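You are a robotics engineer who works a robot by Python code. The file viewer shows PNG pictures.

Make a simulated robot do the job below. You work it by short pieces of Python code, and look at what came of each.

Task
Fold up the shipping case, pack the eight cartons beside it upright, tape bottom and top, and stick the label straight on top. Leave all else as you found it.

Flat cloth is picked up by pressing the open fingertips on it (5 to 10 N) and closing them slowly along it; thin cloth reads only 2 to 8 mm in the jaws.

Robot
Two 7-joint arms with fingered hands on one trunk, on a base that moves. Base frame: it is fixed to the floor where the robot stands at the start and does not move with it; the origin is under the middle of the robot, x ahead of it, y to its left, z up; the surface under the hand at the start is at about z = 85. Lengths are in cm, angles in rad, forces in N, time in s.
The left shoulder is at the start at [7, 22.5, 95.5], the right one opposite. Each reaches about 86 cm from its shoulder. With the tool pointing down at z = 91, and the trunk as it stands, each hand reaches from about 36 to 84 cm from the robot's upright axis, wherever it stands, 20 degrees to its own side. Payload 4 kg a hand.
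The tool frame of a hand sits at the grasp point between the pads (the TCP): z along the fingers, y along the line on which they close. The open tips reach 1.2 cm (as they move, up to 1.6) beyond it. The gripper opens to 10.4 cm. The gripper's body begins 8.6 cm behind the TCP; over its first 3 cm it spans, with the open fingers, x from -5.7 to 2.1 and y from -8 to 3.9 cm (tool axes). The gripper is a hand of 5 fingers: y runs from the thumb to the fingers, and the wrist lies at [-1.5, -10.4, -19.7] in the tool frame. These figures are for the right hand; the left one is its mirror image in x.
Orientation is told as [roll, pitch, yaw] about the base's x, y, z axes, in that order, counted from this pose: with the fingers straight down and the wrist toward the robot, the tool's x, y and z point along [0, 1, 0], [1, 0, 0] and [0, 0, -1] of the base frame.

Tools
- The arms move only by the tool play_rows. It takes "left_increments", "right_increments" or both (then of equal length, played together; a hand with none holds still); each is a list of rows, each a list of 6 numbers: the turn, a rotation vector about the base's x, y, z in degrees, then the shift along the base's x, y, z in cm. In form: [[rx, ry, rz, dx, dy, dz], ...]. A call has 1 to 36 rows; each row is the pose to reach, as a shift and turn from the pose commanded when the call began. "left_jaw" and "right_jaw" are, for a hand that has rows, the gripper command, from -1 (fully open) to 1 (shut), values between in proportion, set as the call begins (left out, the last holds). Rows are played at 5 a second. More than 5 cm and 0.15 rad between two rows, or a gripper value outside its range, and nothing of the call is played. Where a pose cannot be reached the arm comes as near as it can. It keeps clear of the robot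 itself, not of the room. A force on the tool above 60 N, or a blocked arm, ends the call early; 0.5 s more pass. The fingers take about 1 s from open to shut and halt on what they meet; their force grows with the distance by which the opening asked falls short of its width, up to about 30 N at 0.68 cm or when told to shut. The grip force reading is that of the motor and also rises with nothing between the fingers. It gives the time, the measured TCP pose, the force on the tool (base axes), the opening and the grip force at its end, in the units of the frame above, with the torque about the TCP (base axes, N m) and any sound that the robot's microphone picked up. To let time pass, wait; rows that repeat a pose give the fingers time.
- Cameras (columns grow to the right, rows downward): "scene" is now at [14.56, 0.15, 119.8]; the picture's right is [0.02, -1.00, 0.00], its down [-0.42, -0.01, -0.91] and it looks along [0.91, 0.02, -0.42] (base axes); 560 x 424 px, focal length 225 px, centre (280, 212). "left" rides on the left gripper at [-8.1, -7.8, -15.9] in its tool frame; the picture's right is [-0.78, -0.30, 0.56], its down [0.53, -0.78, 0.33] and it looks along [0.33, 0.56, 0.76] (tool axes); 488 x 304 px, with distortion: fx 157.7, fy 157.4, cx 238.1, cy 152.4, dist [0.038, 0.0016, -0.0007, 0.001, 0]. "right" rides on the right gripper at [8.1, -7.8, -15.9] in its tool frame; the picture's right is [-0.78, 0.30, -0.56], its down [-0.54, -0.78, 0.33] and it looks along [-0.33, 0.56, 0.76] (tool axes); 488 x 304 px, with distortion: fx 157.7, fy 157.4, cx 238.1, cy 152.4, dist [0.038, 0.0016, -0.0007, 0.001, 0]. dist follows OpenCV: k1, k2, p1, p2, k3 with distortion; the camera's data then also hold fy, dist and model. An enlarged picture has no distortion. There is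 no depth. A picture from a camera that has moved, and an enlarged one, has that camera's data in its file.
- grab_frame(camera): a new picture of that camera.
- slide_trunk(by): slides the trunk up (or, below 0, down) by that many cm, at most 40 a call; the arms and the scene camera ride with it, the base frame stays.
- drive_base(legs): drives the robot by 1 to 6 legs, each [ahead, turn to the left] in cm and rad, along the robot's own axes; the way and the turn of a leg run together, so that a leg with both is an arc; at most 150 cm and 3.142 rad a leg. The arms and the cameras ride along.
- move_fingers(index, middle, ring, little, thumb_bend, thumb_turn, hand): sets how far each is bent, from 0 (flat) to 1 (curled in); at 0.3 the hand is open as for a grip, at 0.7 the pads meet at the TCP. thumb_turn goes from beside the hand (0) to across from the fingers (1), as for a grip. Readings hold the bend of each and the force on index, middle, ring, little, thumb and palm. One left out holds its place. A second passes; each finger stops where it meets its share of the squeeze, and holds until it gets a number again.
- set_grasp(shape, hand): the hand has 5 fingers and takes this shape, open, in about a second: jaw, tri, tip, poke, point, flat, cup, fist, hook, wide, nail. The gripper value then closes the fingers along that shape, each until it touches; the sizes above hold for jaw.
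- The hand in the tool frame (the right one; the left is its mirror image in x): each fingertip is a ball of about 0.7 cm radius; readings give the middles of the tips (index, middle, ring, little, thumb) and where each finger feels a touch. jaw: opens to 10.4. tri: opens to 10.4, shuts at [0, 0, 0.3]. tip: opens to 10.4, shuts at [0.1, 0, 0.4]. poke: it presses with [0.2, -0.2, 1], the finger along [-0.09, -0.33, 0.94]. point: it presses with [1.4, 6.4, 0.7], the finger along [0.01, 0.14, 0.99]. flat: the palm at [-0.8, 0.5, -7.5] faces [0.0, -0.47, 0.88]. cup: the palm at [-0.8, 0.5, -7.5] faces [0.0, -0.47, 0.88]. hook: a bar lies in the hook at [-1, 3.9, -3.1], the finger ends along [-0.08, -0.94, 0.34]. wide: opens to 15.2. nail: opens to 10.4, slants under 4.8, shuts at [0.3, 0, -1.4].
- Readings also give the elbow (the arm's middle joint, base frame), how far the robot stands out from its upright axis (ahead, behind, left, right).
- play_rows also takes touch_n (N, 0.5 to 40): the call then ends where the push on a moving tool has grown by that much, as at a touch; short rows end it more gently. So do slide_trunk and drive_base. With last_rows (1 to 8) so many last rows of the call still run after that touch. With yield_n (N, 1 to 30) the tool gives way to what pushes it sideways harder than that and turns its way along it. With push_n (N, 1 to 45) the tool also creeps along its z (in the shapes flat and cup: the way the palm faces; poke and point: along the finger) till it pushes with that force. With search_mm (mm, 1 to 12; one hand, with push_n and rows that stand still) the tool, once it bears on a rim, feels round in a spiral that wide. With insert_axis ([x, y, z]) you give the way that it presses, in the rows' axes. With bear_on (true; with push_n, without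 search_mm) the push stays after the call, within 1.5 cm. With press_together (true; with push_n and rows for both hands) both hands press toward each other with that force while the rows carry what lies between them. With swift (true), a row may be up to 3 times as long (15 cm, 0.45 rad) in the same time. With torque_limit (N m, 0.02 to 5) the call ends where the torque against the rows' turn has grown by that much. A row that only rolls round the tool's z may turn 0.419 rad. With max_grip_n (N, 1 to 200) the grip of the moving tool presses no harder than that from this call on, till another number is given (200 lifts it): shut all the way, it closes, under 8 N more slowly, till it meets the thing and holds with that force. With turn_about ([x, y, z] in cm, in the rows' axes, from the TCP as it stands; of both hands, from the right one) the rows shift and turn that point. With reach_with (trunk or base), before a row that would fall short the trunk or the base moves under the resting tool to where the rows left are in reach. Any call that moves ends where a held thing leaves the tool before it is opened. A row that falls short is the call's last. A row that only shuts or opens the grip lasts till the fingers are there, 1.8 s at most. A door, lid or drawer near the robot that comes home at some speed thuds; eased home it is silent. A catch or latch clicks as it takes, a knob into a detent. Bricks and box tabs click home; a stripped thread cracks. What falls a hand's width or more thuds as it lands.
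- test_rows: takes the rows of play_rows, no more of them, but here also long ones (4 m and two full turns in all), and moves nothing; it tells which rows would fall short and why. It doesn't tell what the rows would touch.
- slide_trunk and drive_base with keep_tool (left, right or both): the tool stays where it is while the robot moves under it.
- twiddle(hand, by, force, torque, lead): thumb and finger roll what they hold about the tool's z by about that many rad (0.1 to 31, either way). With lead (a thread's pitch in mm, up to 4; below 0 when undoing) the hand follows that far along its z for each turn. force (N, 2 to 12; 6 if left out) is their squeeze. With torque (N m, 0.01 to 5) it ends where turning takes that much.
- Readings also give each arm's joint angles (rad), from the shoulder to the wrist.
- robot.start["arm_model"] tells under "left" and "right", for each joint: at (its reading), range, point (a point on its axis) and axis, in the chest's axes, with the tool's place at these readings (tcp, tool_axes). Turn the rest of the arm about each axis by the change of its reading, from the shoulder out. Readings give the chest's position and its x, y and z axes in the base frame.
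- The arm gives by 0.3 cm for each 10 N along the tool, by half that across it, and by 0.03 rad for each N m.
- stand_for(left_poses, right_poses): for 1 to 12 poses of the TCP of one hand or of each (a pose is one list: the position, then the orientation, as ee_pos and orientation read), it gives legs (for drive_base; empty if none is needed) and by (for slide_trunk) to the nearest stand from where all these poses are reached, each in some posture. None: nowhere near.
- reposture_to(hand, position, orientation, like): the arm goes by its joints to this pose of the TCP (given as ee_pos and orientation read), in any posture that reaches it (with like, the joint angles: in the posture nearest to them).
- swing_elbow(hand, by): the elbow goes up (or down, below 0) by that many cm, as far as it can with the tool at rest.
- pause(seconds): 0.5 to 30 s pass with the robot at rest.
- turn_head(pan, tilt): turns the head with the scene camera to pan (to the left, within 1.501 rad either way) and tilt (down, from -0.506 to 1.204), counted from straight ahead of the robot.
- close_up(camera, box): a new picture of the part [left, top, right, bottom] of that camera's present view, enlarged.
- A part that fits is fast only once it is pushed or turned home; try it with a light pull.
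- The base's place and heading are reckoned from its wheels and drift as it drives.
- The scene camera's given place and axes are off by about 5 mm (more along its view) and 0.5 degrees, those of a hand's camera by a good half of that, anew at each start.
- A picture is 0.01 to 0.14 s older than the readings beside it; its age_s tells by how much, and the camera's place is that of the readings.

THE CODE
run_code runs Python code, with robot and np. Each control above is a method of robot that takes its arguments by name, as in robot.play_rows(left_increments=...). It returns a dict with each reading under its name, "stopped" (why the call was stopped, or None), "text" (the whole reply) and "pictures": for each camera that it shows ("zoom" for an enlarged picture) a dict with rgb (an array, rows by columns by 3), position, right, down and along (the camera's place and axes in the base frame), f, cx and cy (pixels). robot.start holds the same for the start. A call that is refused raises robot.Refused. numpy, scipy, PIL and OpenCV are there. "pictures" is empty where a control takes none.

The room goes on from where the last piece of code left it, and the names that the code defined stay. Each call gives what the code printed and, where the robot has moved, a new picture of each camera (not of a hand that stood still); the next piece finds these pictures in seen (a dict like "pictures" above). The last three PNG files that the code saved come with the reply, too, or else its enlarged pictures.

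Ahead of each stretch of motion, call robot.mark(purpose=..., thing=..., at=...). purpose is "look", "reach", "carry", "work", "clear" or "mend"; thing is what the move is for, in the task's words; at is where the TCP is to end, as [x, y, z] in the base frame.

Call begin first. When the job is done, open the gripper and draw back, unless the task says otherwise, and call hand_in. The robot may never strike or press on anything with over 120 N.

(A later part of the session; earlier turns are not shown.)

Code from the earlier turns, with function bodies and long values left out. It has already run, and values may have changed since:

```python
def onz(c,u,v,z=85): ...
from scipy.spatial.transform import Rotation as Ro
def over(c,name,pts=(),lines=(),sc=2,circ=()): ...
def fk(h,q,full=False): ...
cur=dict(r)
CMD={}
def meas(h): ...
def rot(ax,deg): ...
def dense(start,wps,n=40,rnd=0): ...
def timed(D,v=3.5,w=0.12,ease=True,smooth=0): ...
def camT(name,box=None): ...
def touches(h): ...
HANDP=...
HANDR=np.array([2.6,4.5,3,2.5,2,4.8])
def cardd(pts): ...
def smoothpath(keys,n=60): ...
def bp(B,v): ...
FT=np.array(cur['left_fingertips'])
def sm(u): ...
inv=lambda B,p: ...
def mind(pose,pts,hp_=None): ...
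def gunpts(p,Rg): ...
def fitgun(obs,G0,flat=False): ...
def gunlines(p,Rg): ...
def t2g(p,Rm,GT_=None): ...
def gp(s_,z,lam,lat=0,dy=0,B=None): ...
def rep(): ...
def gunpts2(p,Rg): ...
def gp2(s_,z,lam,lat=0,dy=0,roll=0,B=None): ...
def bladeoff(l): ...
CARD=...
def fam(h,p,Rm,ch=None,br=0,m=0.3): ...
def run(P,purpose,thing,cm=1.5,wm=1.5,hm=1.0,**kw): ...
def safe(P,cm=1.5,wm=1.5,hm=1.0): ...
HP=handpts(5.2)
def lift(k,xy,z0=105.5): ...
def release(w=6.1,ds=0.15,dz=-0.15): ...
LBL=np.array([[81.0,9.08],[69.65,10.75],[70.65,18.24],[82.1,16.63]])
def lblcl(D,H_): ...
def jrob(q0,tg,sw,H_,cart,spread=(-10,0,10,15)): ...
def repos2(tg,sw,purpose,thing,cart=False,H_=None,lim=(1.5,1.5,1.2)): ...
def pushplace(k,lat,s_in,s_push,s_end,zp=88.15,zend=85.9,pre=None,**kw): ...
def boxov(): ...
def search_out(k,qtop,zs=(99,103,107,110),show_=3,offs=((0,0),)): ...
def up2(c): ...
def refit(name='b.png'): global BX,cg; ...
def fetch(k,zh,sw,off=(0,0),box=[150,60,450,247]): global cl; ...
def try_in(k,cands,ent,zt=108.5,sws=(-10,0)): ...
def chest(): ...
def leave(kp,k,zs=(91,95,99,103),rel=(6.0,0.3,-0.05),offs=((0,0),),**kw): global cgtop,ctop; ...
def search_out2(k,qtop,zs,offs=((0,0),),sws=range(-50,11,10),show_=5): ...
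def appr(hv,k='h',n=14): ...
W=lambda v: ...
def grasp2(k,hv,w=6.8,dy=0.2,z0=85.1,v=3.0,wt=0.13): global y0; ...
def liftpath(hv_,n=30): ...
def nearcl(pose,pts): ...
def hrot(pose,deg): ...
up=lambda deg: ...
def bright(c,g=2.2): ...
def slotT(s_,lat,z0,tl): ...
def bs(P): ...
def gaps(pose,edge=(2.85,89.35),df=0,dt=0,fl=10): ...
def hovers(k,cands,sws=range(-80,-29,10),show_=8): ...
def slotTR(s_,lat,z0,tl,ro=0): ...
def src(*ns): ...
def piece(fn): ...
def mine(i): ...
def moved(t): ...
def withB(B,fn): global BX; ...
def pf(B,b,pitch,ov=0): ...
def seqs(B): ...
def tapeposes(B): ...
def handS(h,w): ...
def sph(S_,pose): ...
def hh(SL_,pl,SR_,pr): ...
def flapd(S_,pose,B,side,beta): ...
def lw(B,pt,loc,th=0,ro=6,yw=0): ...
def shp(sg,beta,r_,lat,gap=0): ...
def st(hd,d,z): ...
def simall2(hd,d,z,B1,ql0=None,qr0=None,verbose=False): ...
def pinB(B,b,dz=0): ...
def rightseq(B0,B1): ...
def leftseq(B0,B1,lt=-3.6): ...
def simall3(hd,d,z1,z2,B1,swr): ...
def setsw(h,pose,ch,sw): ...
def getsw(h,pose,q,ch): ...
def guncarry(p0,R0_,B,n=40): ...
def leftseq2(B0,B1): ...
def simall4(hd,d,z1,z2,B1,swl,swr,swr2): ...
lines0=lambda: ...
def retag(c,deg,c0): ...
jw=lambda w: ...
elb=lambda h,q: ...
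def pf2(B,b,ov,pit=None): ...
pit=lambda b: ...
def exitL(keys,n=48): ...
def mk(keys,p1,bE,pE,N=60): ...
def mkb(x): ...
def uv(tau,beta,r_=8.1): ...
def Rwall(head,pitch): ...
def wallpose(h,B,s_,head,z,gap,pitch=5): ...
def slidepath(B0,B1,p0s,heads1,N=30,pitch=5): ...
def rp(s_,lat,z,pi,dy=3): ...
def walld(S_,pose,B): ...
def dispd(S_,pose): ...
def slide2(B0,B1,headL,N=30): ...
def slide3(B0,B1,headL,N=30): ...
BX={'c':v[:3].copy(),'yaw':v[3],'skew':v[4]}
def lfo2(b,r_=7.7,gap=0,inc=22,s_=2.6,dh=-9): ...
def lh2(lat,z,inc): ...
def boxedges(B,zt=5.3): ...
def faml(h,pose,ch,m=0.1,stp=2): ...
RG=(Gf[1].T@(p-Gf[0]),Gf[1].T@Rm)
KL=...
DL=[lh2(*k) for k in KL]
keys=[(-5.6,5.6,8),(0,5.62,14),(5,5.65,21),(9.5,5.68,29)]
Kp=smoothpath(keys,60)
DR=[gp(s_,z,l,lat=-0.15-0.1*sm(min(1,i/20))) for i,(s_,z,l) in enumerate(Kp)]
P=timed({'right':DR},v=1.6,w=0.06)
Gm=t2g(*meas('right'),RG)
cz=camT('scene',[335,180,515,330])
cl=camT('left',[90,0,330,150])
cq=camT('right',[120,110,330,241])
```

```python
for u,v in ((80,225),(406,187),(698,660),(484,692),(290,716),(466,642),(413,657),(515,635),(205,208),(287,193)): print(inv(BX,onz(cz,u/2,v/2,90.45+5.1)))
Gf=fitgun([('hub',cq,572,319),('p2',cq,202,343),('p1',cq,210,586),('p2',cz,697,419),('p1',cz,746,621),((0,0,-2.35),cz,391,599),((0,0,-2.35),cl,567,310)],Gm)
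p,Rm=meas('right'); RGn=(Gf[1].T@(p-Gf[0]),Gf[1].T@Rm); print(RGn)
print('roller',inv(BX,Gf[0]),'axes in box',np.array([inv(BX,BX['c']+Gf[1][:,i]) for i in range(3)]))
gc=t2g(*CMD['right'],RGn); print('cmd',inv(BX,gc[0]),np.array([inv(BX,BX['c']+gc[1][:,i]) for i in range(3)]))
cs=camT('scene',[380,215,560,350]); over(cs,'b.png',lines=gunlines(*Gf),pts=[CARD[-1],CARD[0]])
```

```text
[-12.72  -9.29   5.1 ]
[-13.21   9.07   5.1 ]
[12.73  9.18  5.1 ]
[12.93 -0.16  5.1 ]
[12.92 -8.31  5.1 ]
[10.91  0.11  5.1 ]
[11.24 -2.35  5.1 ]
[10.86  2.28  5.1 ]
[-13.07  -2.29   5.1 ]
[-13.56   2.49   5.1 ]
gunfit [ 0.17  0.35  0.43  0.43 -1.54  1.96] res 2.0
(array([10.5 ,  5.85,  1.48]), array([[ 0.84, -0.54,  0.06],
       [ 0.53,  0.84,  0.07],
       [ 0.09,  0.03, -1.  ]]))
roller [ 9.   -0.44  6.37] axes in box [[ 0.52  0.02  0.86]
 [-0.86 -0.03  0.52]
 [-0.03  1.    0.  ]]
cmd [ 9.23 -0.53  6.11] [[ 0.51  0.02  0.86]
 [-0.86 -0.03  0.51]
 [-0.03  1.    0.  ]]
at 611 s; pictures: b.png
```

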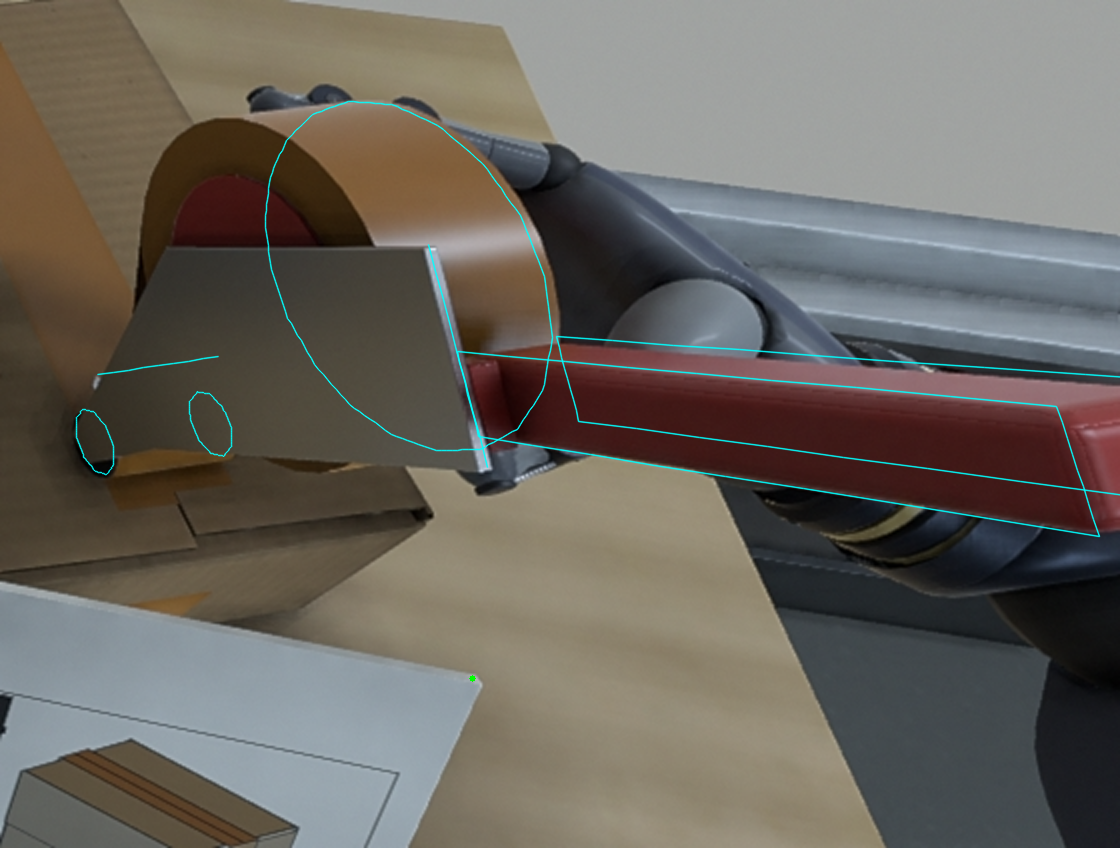

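```python
RG=RGn
x=t2g(*gp2(9.23,6.11,30.7,-0.53,1.7,-1.2),RG); print(np.array([inv(BX,BX['c']+x[1][:,i]) for i in range(3)]), np.degrees(Ro.from_matrix(gp2(9.23,6.11,30.7,-0.53,1.7,-1.2)[1]@CMD['right'][1].T).magnitude()))
keys=[(9.23,6.11,30.7,-0.53,1.7,-1.2),(11.0,6.12,35.5,-0.35,1.5,-0.8),(12.5,6.08,40,-0.15,1.3,-0.4),(13.4,5.8,44.5,-0.05,1.2,0),(13.78,5.0,49.5,0,1.2,0),(13.7,4.0,53,0.05,1.2,0)]
DR=[gp2(*k) for k in smoothpath(keys,60)]; DR[0]=CMD['right']
P=timed({'right':DR},v=1.3,w=0.045); print(len(P['right']))
print('card',[cardd(gunpts2(*t2g(*x,RG))).min().round(1) for x in P['right']])
print('down',[cardd(gunpts2(*t2g(*gp2(13.7,z,53,0.05,1.2),RG))).min().round(1) for z in (4,3,2,0.7)])
print('cut',[cardd(gunpts2(*t2g(*gp2(13.7+bladeoff(l),0.7,l,0.05,1.2),RG))).min().round(1) for l in (53,48,43,38,35)])
print(safe({'right':P['right']+[gp2(13.7,0.7,53,0.05,1.2),gp2(14.2,0.7,35,0.05,1.2)]}))
print(CARD.min(0),CARD.max(0),len(CARD))
```

```text
[[ 0.51 -0.    0.86]
 [-0.86 -0.04  0.51]
 [-0.03  1.    0.02]] 1.1873592054985482
11
card [np.float64(4.4), np.float64(3.2), np.float64(2.3), np.float64(2.1), np.float64(2.4), np.float64(2.7), np.float64(2.5), np.float64(2.5), np.float64(2.7), np.float64(2.6), np.float64(2.8)]
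down [np.float64(2.8), np.float64(3.1), np.float64(3.3), np.float64(3.3)]
cut [np.float64(3.3), np.float64(3.1), np.float64(3.1), np.float64(3.3), np.float64(3.3)]
right 0.1 card/wall/hand/err (13.8, 10.0, 9.8, 0.0) q_end [-0.47  0.43  0.61  1.77  2.26 -1.48  0.02] 
True
[ 30.8  -34.75  85.  ] [ 46.6   7.3 111.8] 166
at 611 s; pictures: none, as the robot has not moved
```

```python
keys=[k[:5]+(0,) for k in keys]
DR=[gp2(*k) for k in smoothpath(keys,60)]; DR[0]=CMD['right']
P=timed({'right':DR},v=1.3,w=0.045)
print('card',min(cardd(gunpts2(*t2g(*x,RG))).min().round(1) for x in P['right']))
r=run(P,'work','tape on the top seam',quiet=True); rep()
Gm=t2g(*meas('right'),RG)
cz=camT('scene',[370,240,510,345]); over(cz,'b.png',lines=gunlines(*Gm)); cl=camT('left',[170,15,310,105]); over(cl,'a.png',lines=gunlines(*Gm))
```

```text
card 2.3
right 0.1 card/wall/hand/err (14.7, 10.0, 9.8, 0.0) q_end [-0.44  0.34  0.68  1.77  2.39 -1.63 -0.19] 
roller [13.92 -0.01  3.85] F(s,lat,z) [4.18 1.32 0.8 ] tq [-0.01 -0.08  0.34] L [-0.35  2.28 10.4 ] None
  >> heard: rip
at 613 s; pictures: scene, right, b.png, a.png
```

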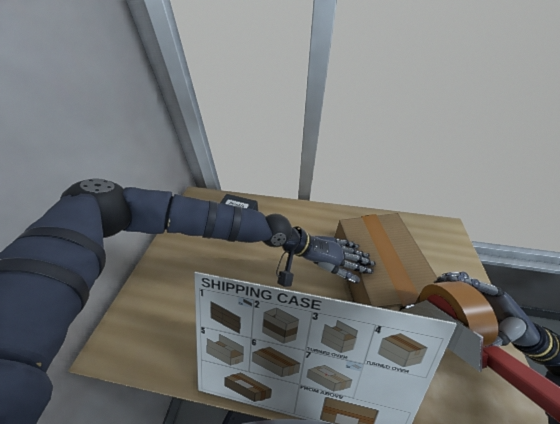

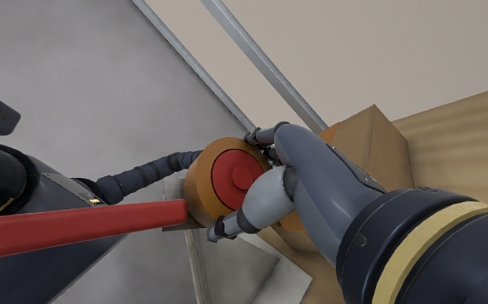

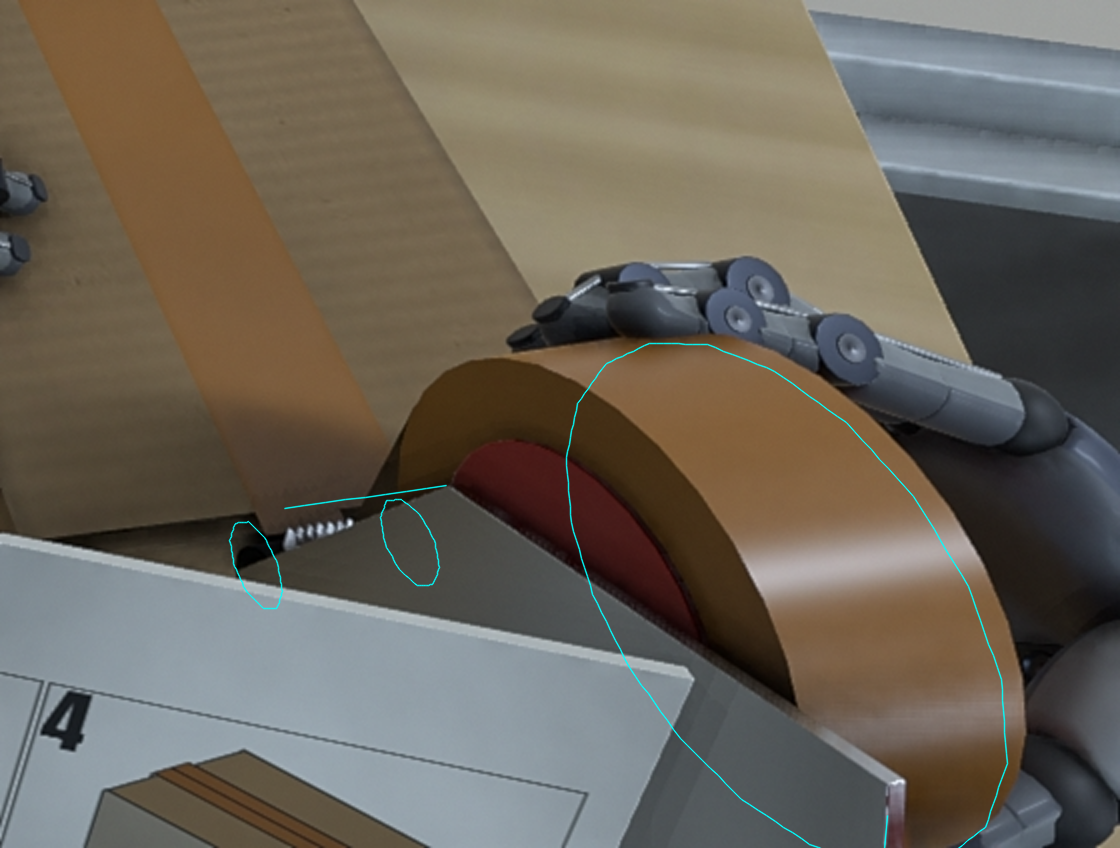

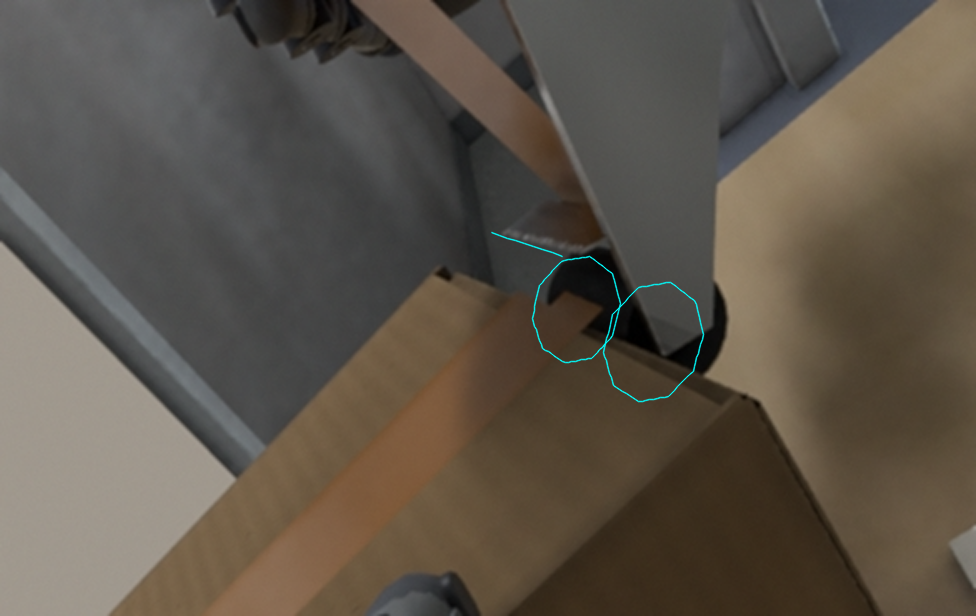

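```python
keys=[(13.7,4.0,53),(13.42,3.75,53.3),(13.35,2.9,53.5),(13.35,1.7,53.5),(13.35,0.55,53.5)]
DR=[gp2(*k,0.05,1.2,0) for k in smoothpath(keys,40)]
P=timed({'right':DR},v=0.55,w=0.025); print(len(P['right']))
print('card',min(cardd(gunpts2(*t2g(*x,RG))).min().round(1) for x in P['right']))
r=run(P,'work','tape on the near end wall',quiet=True); rep()
Gm=t2g(*meas('right'),RG)
cz=camT('scene',[385,270,455,322]); over(cz,'b.png'); cl=camT('left',[190,35,310,115]); over(cl,'a.png',lines=gunlines(*Gm)); cq=camT('right',[200,170,360,280]); over(bright(cq),'c.png')
```

```text
8
card 2.9
right 0.1 card/wall/hand/err (13.6, 10.1, 10.5, 0.0) q_end [-0.41  0.33  0.64  1.65  2.35 -1.68 -0.29] 
roller [13.79 -0.09  0.43] F(s,lat,z) [7.33 0.48 1.4 ] tq [-0.04 -0.08  0.66] L [-0.88  1.86 11.1 ] None
  >> heard: rip, rip
at 615 s; pictures: scene, right, b.png, a.png, c.png
```

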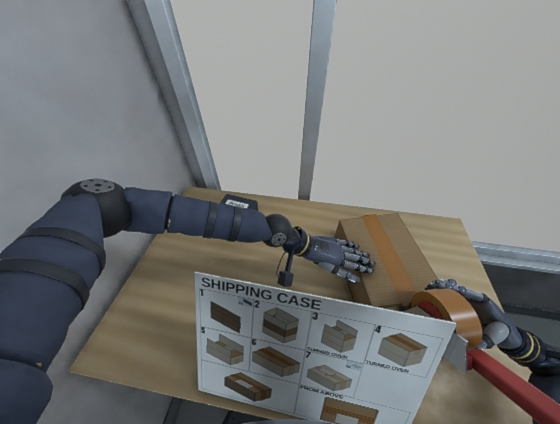

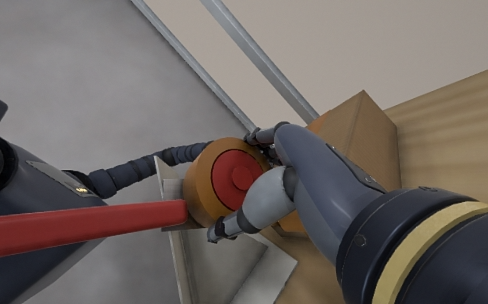

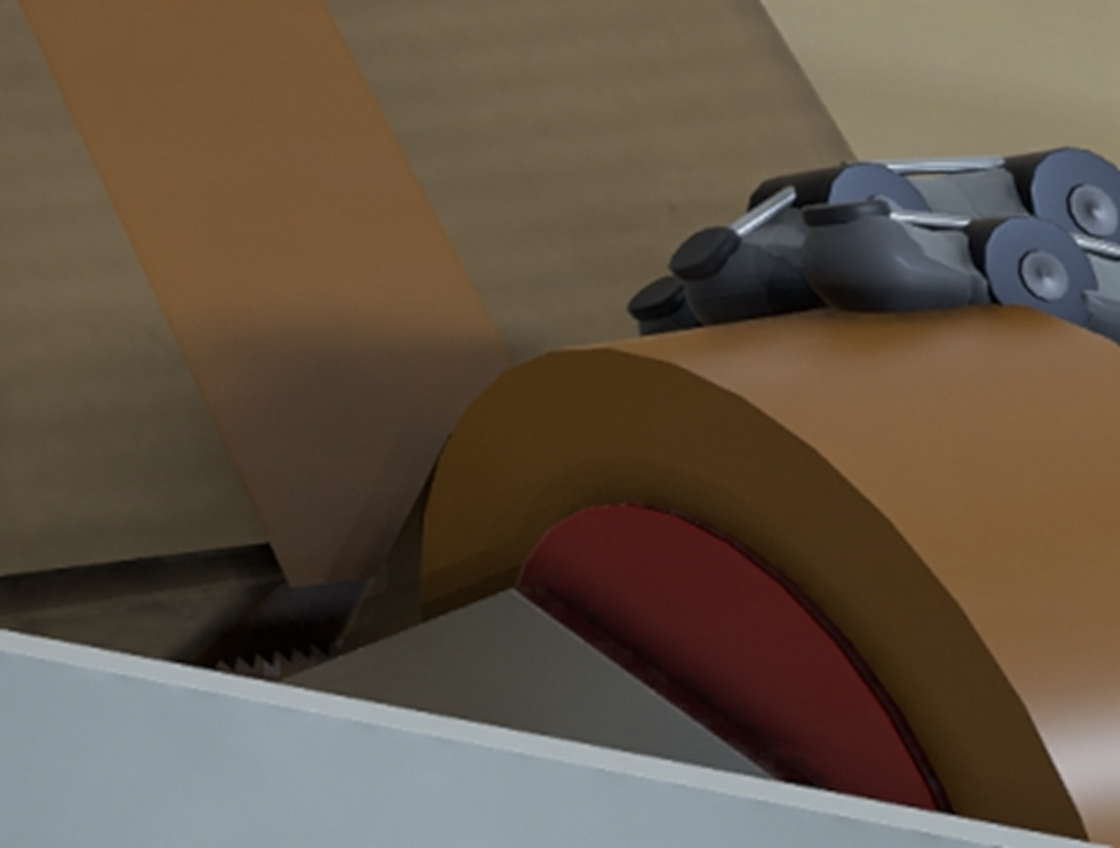

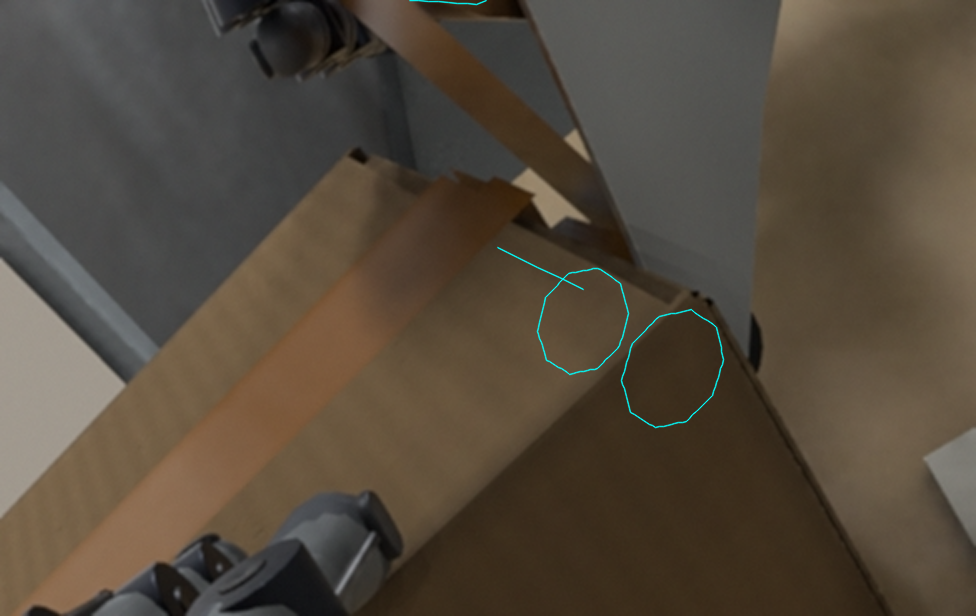

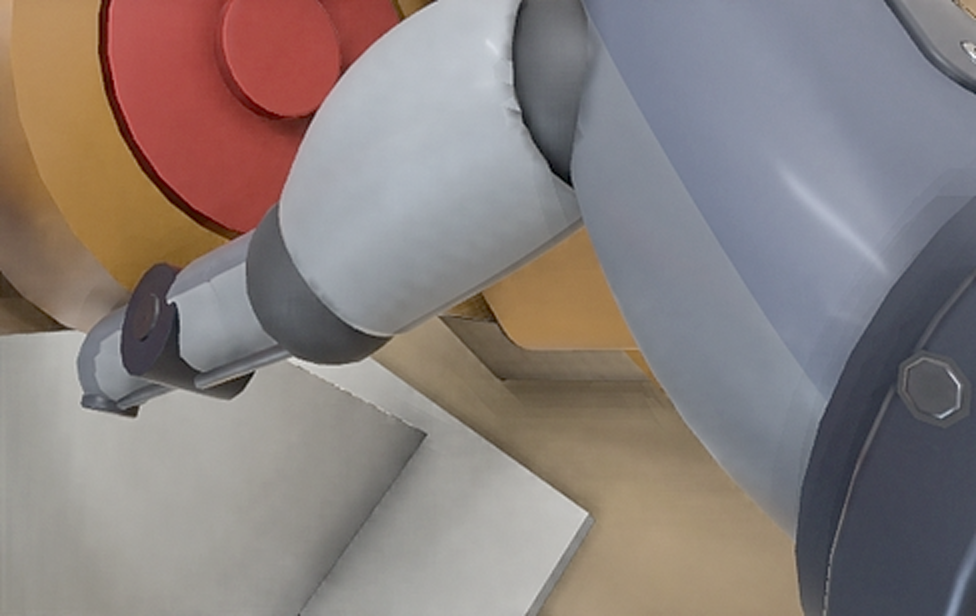

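```python
DR=[gp2(13.35+0.15*sm(i/39)+bladeoff(l),0.55,l,0.05,1.2,0) for i,l in enumerate(np.linspace(53.5,35,40))]
P=timed({'right':DR},v=1.5,w=0.05); print(len(P['right']))
print('card',[cardd(gunpts2(*t2g(*x,RG))).min().round(1) for x in P['right']], 'hand-box',[walld(handS('right',10.4),x,BX) for x in P['right']])
r=run(P,'work','cut the tape',quiet=True); rep()
Gm=t2g(*meas('right'),RG)
cz=camT('scene',[370,240,510,345]); over(cz,'b.png',lines=gunlines(*Gm)); cl=camT('left',[150,0,330,115]); over(cl,'a.png',lines=gunlines(*Gm)); cq=camT('right',[120,110,330,241]); over(cq,'c.png',lines=gunlines(*Gm))
```

```text
8
card [np.float64(3.2), np.float64(3.2), np.float64(3.1), np.float64(3.2), np.float64(3.3), np.float64(3.4), np.float64(3.4), np.float64(3.4)] hand-box [1.3, 1.3, 1.2, 1.2, 1.1, 1.1, 1.1, 1.1]
right 0.1 card/wall/hand/err (13.8, 10.1, 11.4, 0.0) q_end [-0.45  0.43  0.6   1.76  2.25 -1.48  0.02] 
roller [14.29 -0.    0.43] F(s,lat,z) [7.82 0.35 1.  ] tq [ 0.16 -0.06  0.64] L [-1.36  1.32  9.6 ] None
  >> heard: snap, rip, snap
at 617 s; pictures: scene, right, b.png, a.png, c.png
```

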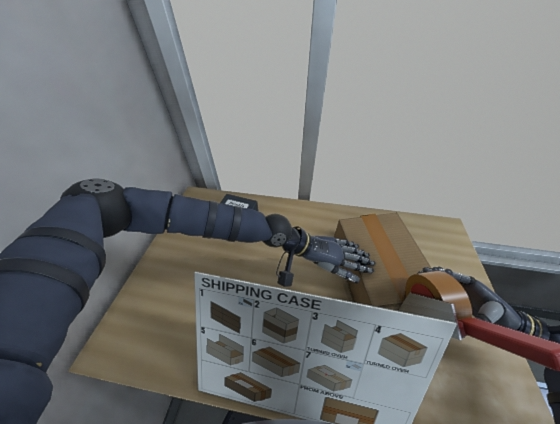

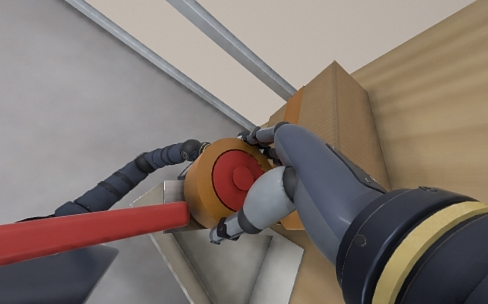

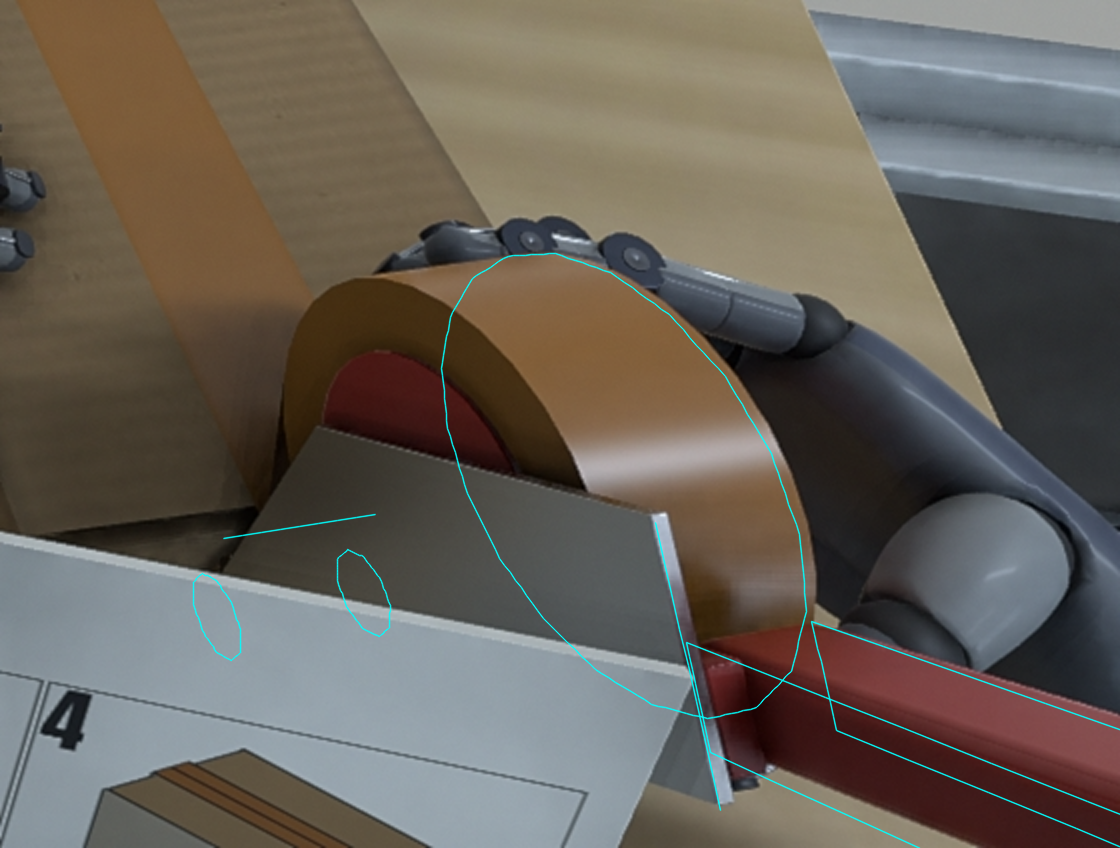

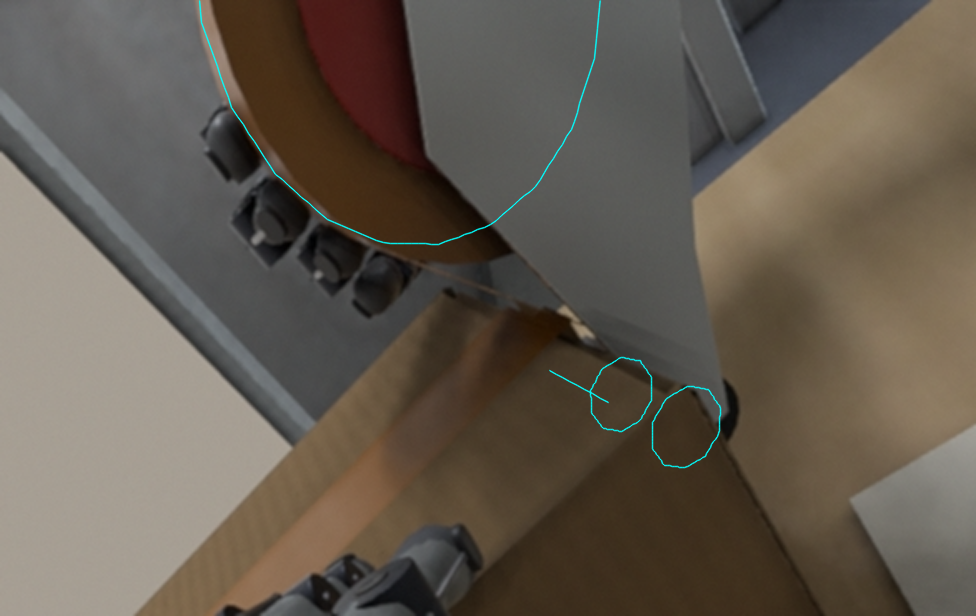

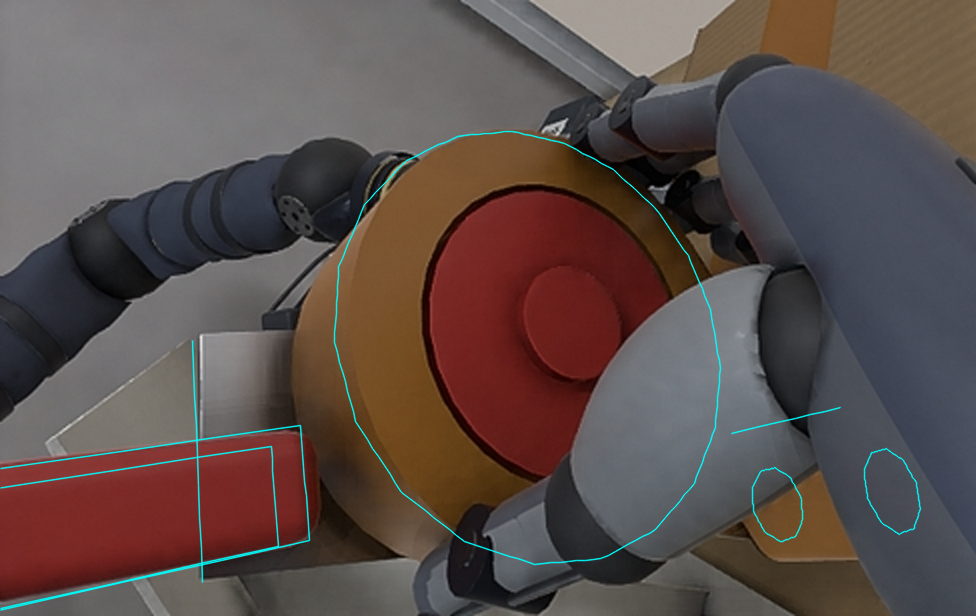

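```python
Gf=fitgun([('hub',cq,572,323),('p2',cq,202,335),('p1',cq,203,578),('p2',cz,664,514),('p1',cz,730,801)],Gm)
p,Rm=meas('right'); RGn=(Gf[1].T@(p-Gf[0]),Gf[1].T@Rm); print(RGn,RG)
print('roller',inv(BX,Gf[0]),'axes in box',np.array([inv(BX,BX['c']+Gf[1][:,i]) for i in range(3)]))
ck=camT('scene',[290,340,420,424]); over(ck,'a.png')
ck2=camT('scene',[200,350,310,424]); over(ck2,'b.png')
print(LBL); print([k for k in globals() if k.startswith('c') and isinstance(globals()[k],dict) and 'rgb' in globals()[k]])
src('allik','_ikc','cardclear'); print(HANDP['left'],HANDR,HP)
```

```text
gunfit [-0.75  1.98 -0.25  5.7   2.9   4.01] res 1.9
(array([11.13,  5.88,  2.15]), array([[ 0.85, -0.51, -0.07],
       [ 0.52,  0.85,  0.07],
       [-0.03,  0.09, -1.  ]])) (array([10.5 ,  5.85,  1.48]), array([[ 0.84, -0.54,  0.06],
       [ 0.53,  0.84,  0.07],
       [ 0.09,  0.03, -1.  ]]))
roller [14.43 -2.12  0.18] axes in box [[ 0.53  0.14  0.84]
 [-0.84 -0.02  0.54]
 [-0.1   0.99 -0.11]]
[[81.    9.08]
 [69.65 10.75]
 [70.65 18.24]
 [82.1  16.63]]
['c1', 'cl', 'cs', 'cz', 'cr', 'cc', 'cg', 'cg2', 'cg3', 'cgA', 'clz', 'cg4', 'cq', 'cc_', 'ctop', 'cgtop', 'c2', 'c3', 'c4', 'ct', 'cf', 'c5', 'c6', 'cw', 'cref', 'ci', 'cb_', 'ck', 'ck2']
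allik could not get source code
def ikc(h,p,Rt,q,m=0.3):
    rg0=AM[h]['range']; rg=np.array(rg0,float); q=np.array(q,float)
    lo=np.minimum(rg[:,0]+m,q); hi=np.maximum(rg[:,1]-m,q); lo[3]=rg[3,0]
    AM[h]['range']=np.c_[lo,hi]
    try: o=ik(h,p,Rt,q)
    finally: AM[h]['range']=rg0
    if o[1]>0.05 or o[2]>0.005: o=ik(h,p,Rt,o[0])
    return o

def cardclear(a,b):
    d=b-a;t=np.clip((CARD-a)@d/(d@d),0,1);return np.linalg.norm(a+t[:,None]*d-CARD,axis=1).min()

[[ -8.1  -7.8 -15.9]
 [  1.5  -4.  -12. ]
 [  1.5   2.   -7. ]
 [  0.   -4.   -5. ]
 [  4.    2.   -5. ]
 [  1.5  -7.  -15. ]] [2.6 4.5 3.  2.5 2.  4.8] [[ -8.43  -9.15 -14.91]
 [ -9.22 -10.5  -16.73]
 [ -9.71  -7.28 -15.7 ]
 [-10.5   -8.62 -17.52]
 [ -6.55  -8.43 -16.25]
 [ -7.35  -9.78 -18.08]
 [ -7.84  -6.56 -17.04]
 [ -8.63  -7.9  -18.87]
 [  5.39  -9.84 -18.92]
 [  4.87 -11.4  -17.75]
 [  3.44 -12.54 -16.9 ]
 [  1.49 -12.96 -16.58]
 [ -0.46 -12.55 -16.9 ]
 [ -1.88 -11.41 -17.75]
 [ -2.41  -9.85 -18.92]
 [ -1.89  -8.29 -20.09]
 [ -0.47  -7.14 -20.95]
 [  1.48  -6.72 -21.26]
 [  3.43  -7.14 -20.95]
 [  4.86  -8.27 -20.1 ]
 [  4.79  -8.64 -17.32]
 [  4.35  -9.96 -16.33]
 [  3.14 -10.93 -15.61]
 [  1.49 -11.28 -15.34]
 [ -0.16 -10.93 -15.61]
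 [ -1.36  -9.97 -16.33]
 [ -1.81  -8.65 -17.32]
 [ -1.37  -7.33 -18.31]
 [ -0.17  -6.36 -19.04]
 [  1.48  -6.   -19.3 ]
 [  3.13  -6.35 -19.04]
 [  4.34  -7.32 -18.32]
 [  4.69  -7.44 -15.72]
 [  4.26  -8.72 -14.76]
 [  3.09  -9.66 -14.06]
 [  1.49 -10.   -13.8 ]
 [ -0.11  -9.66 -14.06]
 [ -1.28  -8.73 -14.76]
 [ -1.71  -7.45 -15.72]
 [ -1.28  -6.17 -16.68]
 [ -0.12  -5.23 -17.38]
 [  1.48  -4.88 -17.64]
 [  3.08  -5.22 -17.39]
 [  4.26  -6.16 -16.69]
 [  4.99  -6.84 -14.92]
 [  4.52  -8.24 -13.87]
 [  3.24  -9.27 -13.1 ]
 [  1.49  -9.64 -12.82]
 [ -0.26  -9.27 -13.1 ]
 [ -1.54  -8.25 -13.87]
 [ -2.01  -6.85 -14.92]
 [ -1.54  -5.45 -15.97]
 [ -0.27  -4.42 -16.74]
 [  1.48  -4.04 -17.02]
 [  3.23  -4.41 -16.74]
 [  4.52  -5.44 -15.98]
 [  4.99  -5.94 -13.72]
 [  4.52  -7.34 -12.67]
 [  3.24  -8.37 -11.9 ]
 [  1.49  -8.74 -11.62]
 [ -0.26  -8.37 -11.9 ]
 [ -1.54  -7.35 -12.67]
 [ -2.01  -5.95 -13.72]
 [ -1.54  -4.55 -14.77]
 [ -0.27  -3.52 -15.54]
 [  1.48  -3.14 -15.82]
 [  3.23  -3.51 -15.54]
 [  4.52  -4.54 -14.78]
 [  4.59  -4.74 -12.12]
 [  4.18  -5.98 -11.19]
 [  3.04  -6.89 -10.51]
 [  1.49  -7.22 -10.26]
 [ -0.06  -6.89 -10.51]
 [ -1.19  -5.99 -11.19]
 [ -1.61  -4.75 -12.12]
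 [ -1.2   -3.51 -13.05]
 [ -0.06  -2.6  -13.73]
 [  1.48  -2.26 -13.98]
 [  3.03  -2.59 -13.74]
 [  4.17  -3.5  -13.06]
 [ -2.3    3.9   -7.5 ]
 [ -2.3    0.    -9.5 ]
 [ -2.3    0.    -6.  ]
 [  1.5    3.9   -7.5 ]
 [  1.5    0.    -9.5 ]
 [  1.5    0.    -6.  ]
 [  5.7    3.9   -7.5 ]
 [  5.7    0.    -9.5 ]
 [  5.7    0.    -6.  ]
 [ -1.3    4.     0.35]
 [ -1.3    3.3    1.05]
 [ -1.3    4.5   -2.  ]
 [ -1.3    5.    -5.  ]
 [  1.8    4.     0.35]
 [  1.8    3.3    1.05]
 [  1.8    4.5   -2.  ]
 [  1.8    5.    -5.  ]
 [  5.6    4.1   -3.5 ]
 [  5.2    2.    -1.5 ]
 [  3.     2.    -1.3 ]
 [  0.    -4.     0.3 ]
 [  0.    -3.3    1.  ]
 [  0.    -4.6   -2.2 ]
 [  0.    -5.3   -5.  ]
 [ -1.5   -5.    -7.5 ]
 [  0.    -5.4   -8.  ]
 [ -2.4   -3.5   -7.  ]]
at 617 s; pictures: a.png, b.png
```

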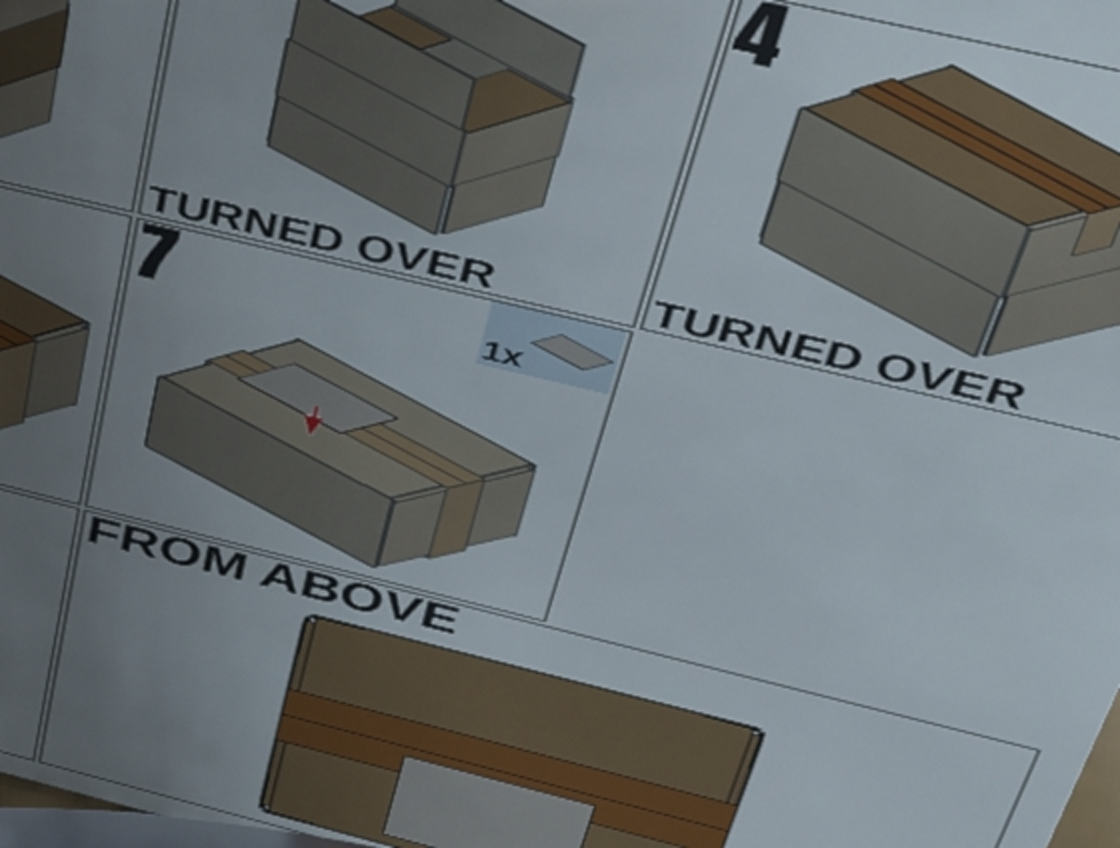

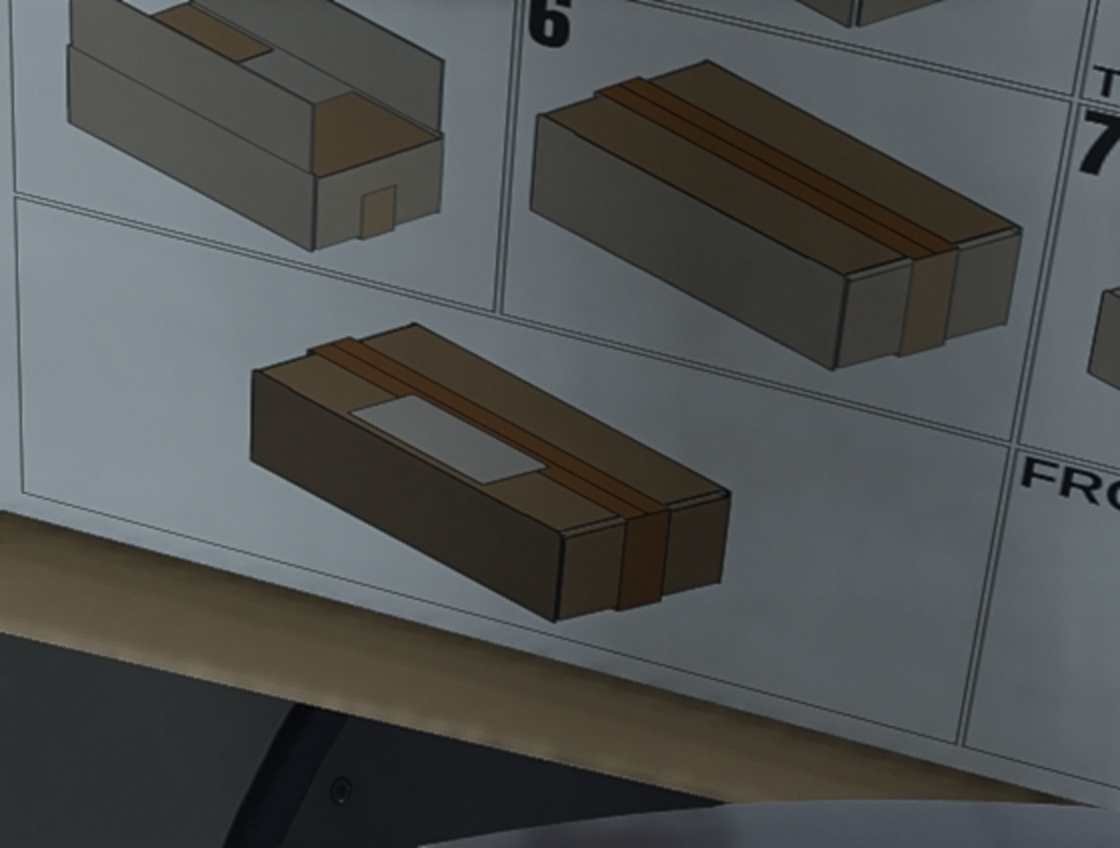

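```python
LA=(LBL[0]+LBL[3]-LBL[1]-LBL[2]); ad=np.degrees(np.arctan2(LA[1],LA[0])); LLn=np.linalg.norm(LA)/2; LW=np.linalg.norm(LBL[2]-LBL[1]+LBL[3]-LBL[0])/2
LC=np.r_[LBL.mean(0),92.6]; print(ad,LLn,LW,LC)
LD=(LC,rot('z',ad))   # label frame: x to far end, y left, z up
def lgrip(dl,u0=1.4,v0=1.6,nd=0,up=True):
    z=np.array([np.cos(np.radians(dl)),np.sin(np.radians(dl)),0]); y=np.array([0,0,-1. if up else 1.]); x=np.cross(y,z); Rt=np.array([x,y,z]).T
    Rt=Ro.from_rotvec(np.cross([0,0,1],z)*np.radians(nd)).as_matrix()@Rt
    return np.array([-LLn/2+u0,LW/2-v0,0])-Rt@[0,0,0.35],Rt
def l2t(Lp,G): return Lp[0]+Lp[1]@G[0],Lp[1]@G[1]
def lcase(tilt,mode='side',dz=0,lat=-4.6,s_=0,dy=0):
    Rl=rot('z',BX['yaw']-90+dy); c=bp(BX,[s_,lat,5.15+dz])
    if mode=='side': pv=np.array([0,-LW/2,0]); Rx=rot('x',tilt)
    else: pv=np.array([LLn/2,0,0]); Rx=rot('y',tilt)
    return c+Rl@pv-Rl@Rx@pv,Rl@Rx
ch=chest()
def faml2(h,pose,ch,m=0.25,stp=3):
    for br in (0,1):
        for f_ in fam(h,*pose,ch,br,m)[::stp]:
            J=fk(h,f_[3],True)[2]@ch[1].T+ch[0]
            if f_[1]>1 and f_[2]>1: print(' br',br,f_[0],'el',J[3],'wr',J[5],'card %.1f wall %.1f'%(f_[1],f_[2]),f_[3])
for dl in (-50,-65):
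    G=lgrip(dl)
    print('dl',dl,'dispenser'); faml2('left',l2t(LD,G),ch)
    print('case side'); faml2('left',l2t(lcase(27),G),ch)
    print('case end'); faml2('left',l2t(lcase(18,'end'),G),ch)
print(cur['left_joint angles'])
```

```text
-8.186385027126432 11.517360808796424 7.592950678096097 [75.85 13.67 92.6 ]
dl -50 dispenser
 br 0 -95 el [34.54 15.53 98.53] wr [ 60.    32.74 103.06] card 1.4 wall 5.5 [ 0.4   0.09  0.41  1.37  0.86 -1.73  1.71]
 br 0 -80 el [32.11 19.76 98.72] wr [ 60.    32.74 103.06] card 6.2 wall 5.5 [ 0.36  0.25  0.21  1.37  1.07 -1.59  1.81]
 br 0 -65 el [ 30.31  24.12 100.01] wr [ 60.    32.74 103.06] card 11.0 wall 5.5 [ 0.34  0.41  0.01  1.37  1.27 -1.43  1.88]
 br 0 -50 el [ 29.26  28.29 102.31] wr [ 60.    32.74 103.06] card 15.7 wall 5.5 [ 0.35  0.57 -0.21  1.37  1.46 -1.27  1.91]
 br 0 -35 el [ 29.04  32.   105.47] wr [ 60.    32.74 103.06] card 19.0 wall 3.2 [ 0.42  0.72 -0.45  1.37  1.65 -1.1   1.92]
 br 1 -95 el [34.54 15.53 98.53] wr [ 60.    32.74 103.05] card 1.4 wall 5.5 [ 0.4   0.09  0.41  1.37 -2.28  1.73 -1.43]
 br 1 -80 el [32.11 19.76 98.72] wr [ 60.    32.74 103.05] card 6.2 wall 5.5 [ 0.36  0.25  0.21  1.37 -2.07  1.59 -1.33]
 br 1 -65 el [ 30.31  24.12 100.01] wr [ 60.    32.74 103.05] card 11.0 wall 5.5 [ 0.34  0.41  0.01  1.37 -1.88  1.43 -1.26]
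 br 1 -50 el [ 29.26  28.29 102.31] wr [ 60.    32.74 103.05] card 15.7 wall 5.5 [ 0.35  0.57 -0.21  1.37 -1.68  1.27 -1.23]
 br 1 -35 el [ 29.04  32.   105.47] wr [ 60.    32.74 103.05] card 19.0 wall 3.2 [ 0.42  0.72 -0.45  1.37 -1.49  1.1  -1.22]
case side
case end
dl -65 dispenser
 br 0 -80 el [ 36.71  21.66 101.77] wr [ 64.62  35.25 103.06] card 7.0 wall 2.9 [ 0.53  0.29  0.16  1.09  1.09 -1.75  1.57]
 br 0 -65 el [ 35.25  25.12 102.83] wr [ 64.62  35.25 103.06] card 10.9 wall 2.9 [ 0.53  0.42 -0.06  1.09  1.32 -1.62  1.62]
 br 0 -50 el [ 34.35  28.41 104.71] wr [ 64.62  35.25 103.06] card 14.5 wall 2.9 [ 0.55  0.55 -0.3   1.09  1.54 -1.48  1.64]
 br 0 -35 el [ 34.09  31.32 107.29] wr [ 64.61  35.25 103.06] card 17.0 wall 2.9 [ 0.62  0.67 -0.56  1.09  1.76 -1.34  1.62]
 br 0 -20 el [ 34.47  33.64 110.4 ] wr [ 64.61  35.25 103.06] card 18.5 wall 1.6 [ 0.74  0.77 -0.87  1.09  2.   -1.21  1.58]
 br 0 155 el [ 52.86  12.52 120.67] wr [ 64.62  35.26 103.06] card 4.3 wall 2.9 [ 1.38 -0.12  2.14  1.09 -1.13 -1.73  0.56]
 br 1 -80 el [ 36.71  21.66 101.77] wr [ 64.62  35.25 103.05] card 7.0 wall 2.9 [ 0.53  0.29  0.16  1.09 -2.05  1.75 -1.58]
 br 1 -65 el [ 35.25  25.12 102.83] wr [ 64.62  35.25 103.05] card 10.9 wall 2.9 [ 0.53  0.42 -0.06  1.09 -1.82  1.62 -1.53]
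 br 1 -50 el [ 34.35  28.41 104.71] wr [ 64.62  35.25 103.05] card 14.5 wall 2.9 [ 0.55  0.55 -0.3   1.09 -1.6   1.48 -1.51]
 br 1 -35 el [ 34.09  31.32 107.29] wr [ 64.61  35.25 103.05] card 17.0 wall 2.9 [ 0.62  0.67 -0.56  1.09 -1.38  1.34 -1.52]
 br 1 -20 el [ 34.47  33.64 110.4 ] wr [ 64.61  35.25 103.05] card 18.5 wall 1.6 [ 0.74  0.77 -0.87  1.09 -1.15  1.21 -1.56]
 br 1 155 el [ 52.86  12.52 120.67] wr [ 64.62  35.26 103.06] card 4.3 wall 2.9 [ 1.38 -0.12  2.14  1.09  2.01  1.73 -2.58]
case side
case end
[1.381, 0.291, -1.951, 1.66, 1.689, -0.311, -0.436]
at 617 s; pictures: none, as the robot has not moved
```

```python
def best(h,pose,ch,m=0.2):
    o=[]
    for f_ in fam(h,*pose,ch,0,m):
        J=fk(h,f_[3],True)[2]@ch[1].T+ch[0]; w_=f_[2] if h=='left' else min(J[3][1]-7,J[5][1]-4.6)+76
        o.append((min(f_[1],w_),f_[0],J[3],J[5],f_[3]))
    if not o: return 'none'
    good=[x[1] for x in o if x[0]>1.5]; b=max(o,key=lambda x:x[0]); hc_=(cardd(HANDP[h]@pose[1].T+pose[0])-HANDR).min()
    return 'clr %.1f sw %d ok %s el %s wr %s q %s hand %.1f'%(b[0],b[1],(min(good),max(good)) if good else None,b[2].round(0),b[3].round(0),b[4],hc_)
for dl in (-50,-65,-80):
    G=lgrip(dl)
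    for dz in (0,8):
        c2_=(ch[0]+[0,0,dz],ch[1])
        print('dl',dl,dz,'side',best('left',l2t(lcase(27),G),c2_)); print('      end',best('left',l2t(lcase(18,'end'),G),c2_))
```

```text
dl -50 0 side clr -4.0 sw -20 ok None el [ 50.   6. 113.] wr [ 46. -25. 114.] q [ 1.1  -0.2  -1.68  1.73  0.49 -1.63 -2.13] hand -0.9
      end clr -2.0 sw 30 ok None el [ 54.   7. 131.] wr [ 48. -17. 113.] q [ 1.71 -0.18 -2.17  1.9   0.52 -0.8  -1.05] hand 0.7
dl -50 8 side clr -1.8 sw -20 ok None el [ 48.   6. 118.] wr [ 46. -25. 114.] q [ 0.99 -0.19 -1.81  1.59  0.37 -1.47 -2.09] hand -0.9
      end clr -2.0 sw 25 ok None el [ 54.   7. 132.] wr [ 48. -17. 113.] q [ 1.49 -0.2  -2.27  1.75  0.33 -0.79 -1.03] hand 0.7
dl -65 0 side clr 0.6 sw 20 ok None el [ 54.   6. 129.] wr [ 49. -21. 116.] q [ 1.63 -0.2  -2.    1.79  0.94 -1.04 -1.97] hand 0.8
      end clr 0.4 sw 45 ok None el [ 53.   7. 135.] wr [ 51. -13. 112.] q [ 1.84 -0.18 -2.35  1.89  0.05 -0.49 -0.69] hand 3.0
dl -65 8 side clr 0.6 sw 10 ok None el [ 53.   7. 129.] wr [ 49. -21. 116.] q [ 1.37 -0.19 -2.06  1.66  0.73 -1.05 -2.02] hand 0.8
      end clr 0.4 sw 30 ok None el [ 54.  10. 133.] wr [ 51. -13. 112.] q [ 1.51 -0.11 -2.33  1.73  0.04 -0.51 -0.97] hand 3.0
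dl -80 0 side clr 4.2 sw 35 ok (-10, 35) el [ 53.   7. 135.] wr [ 53. -18. 116.] q [ 1.82 -0.18 -2.14  1.76  1.22 -0.62 -2.26] hand 3.8
      end clr 4.0 sw 40 ok (0, 40) el [ 53.  12. 132.] wr [ 55. -10. 110.] q [ 1.75 -0.04 -2.35  1.81 -0.51 -0.24 -0.47] hand 6.1
dl -80 8 side clr 4.2 sw 25 ok (-15, 25) el [ 54.   8. 134.] wr [ 53. -18. 116.] q [ 1.55 -0.17 -2.18  1.64  1.   -0.67 -2.26] hand 3.8
      end clr 3.9 sw 30 ok (0, 30) el [ 53.  13. 131.] wr [ 55. -10. 110.] q [ 1.48 -0.01 -2.33  1.64 -0.51 -0.21 -0.69] hand 6.1
at 617 s; pictures: none, as the robot has not moved
```

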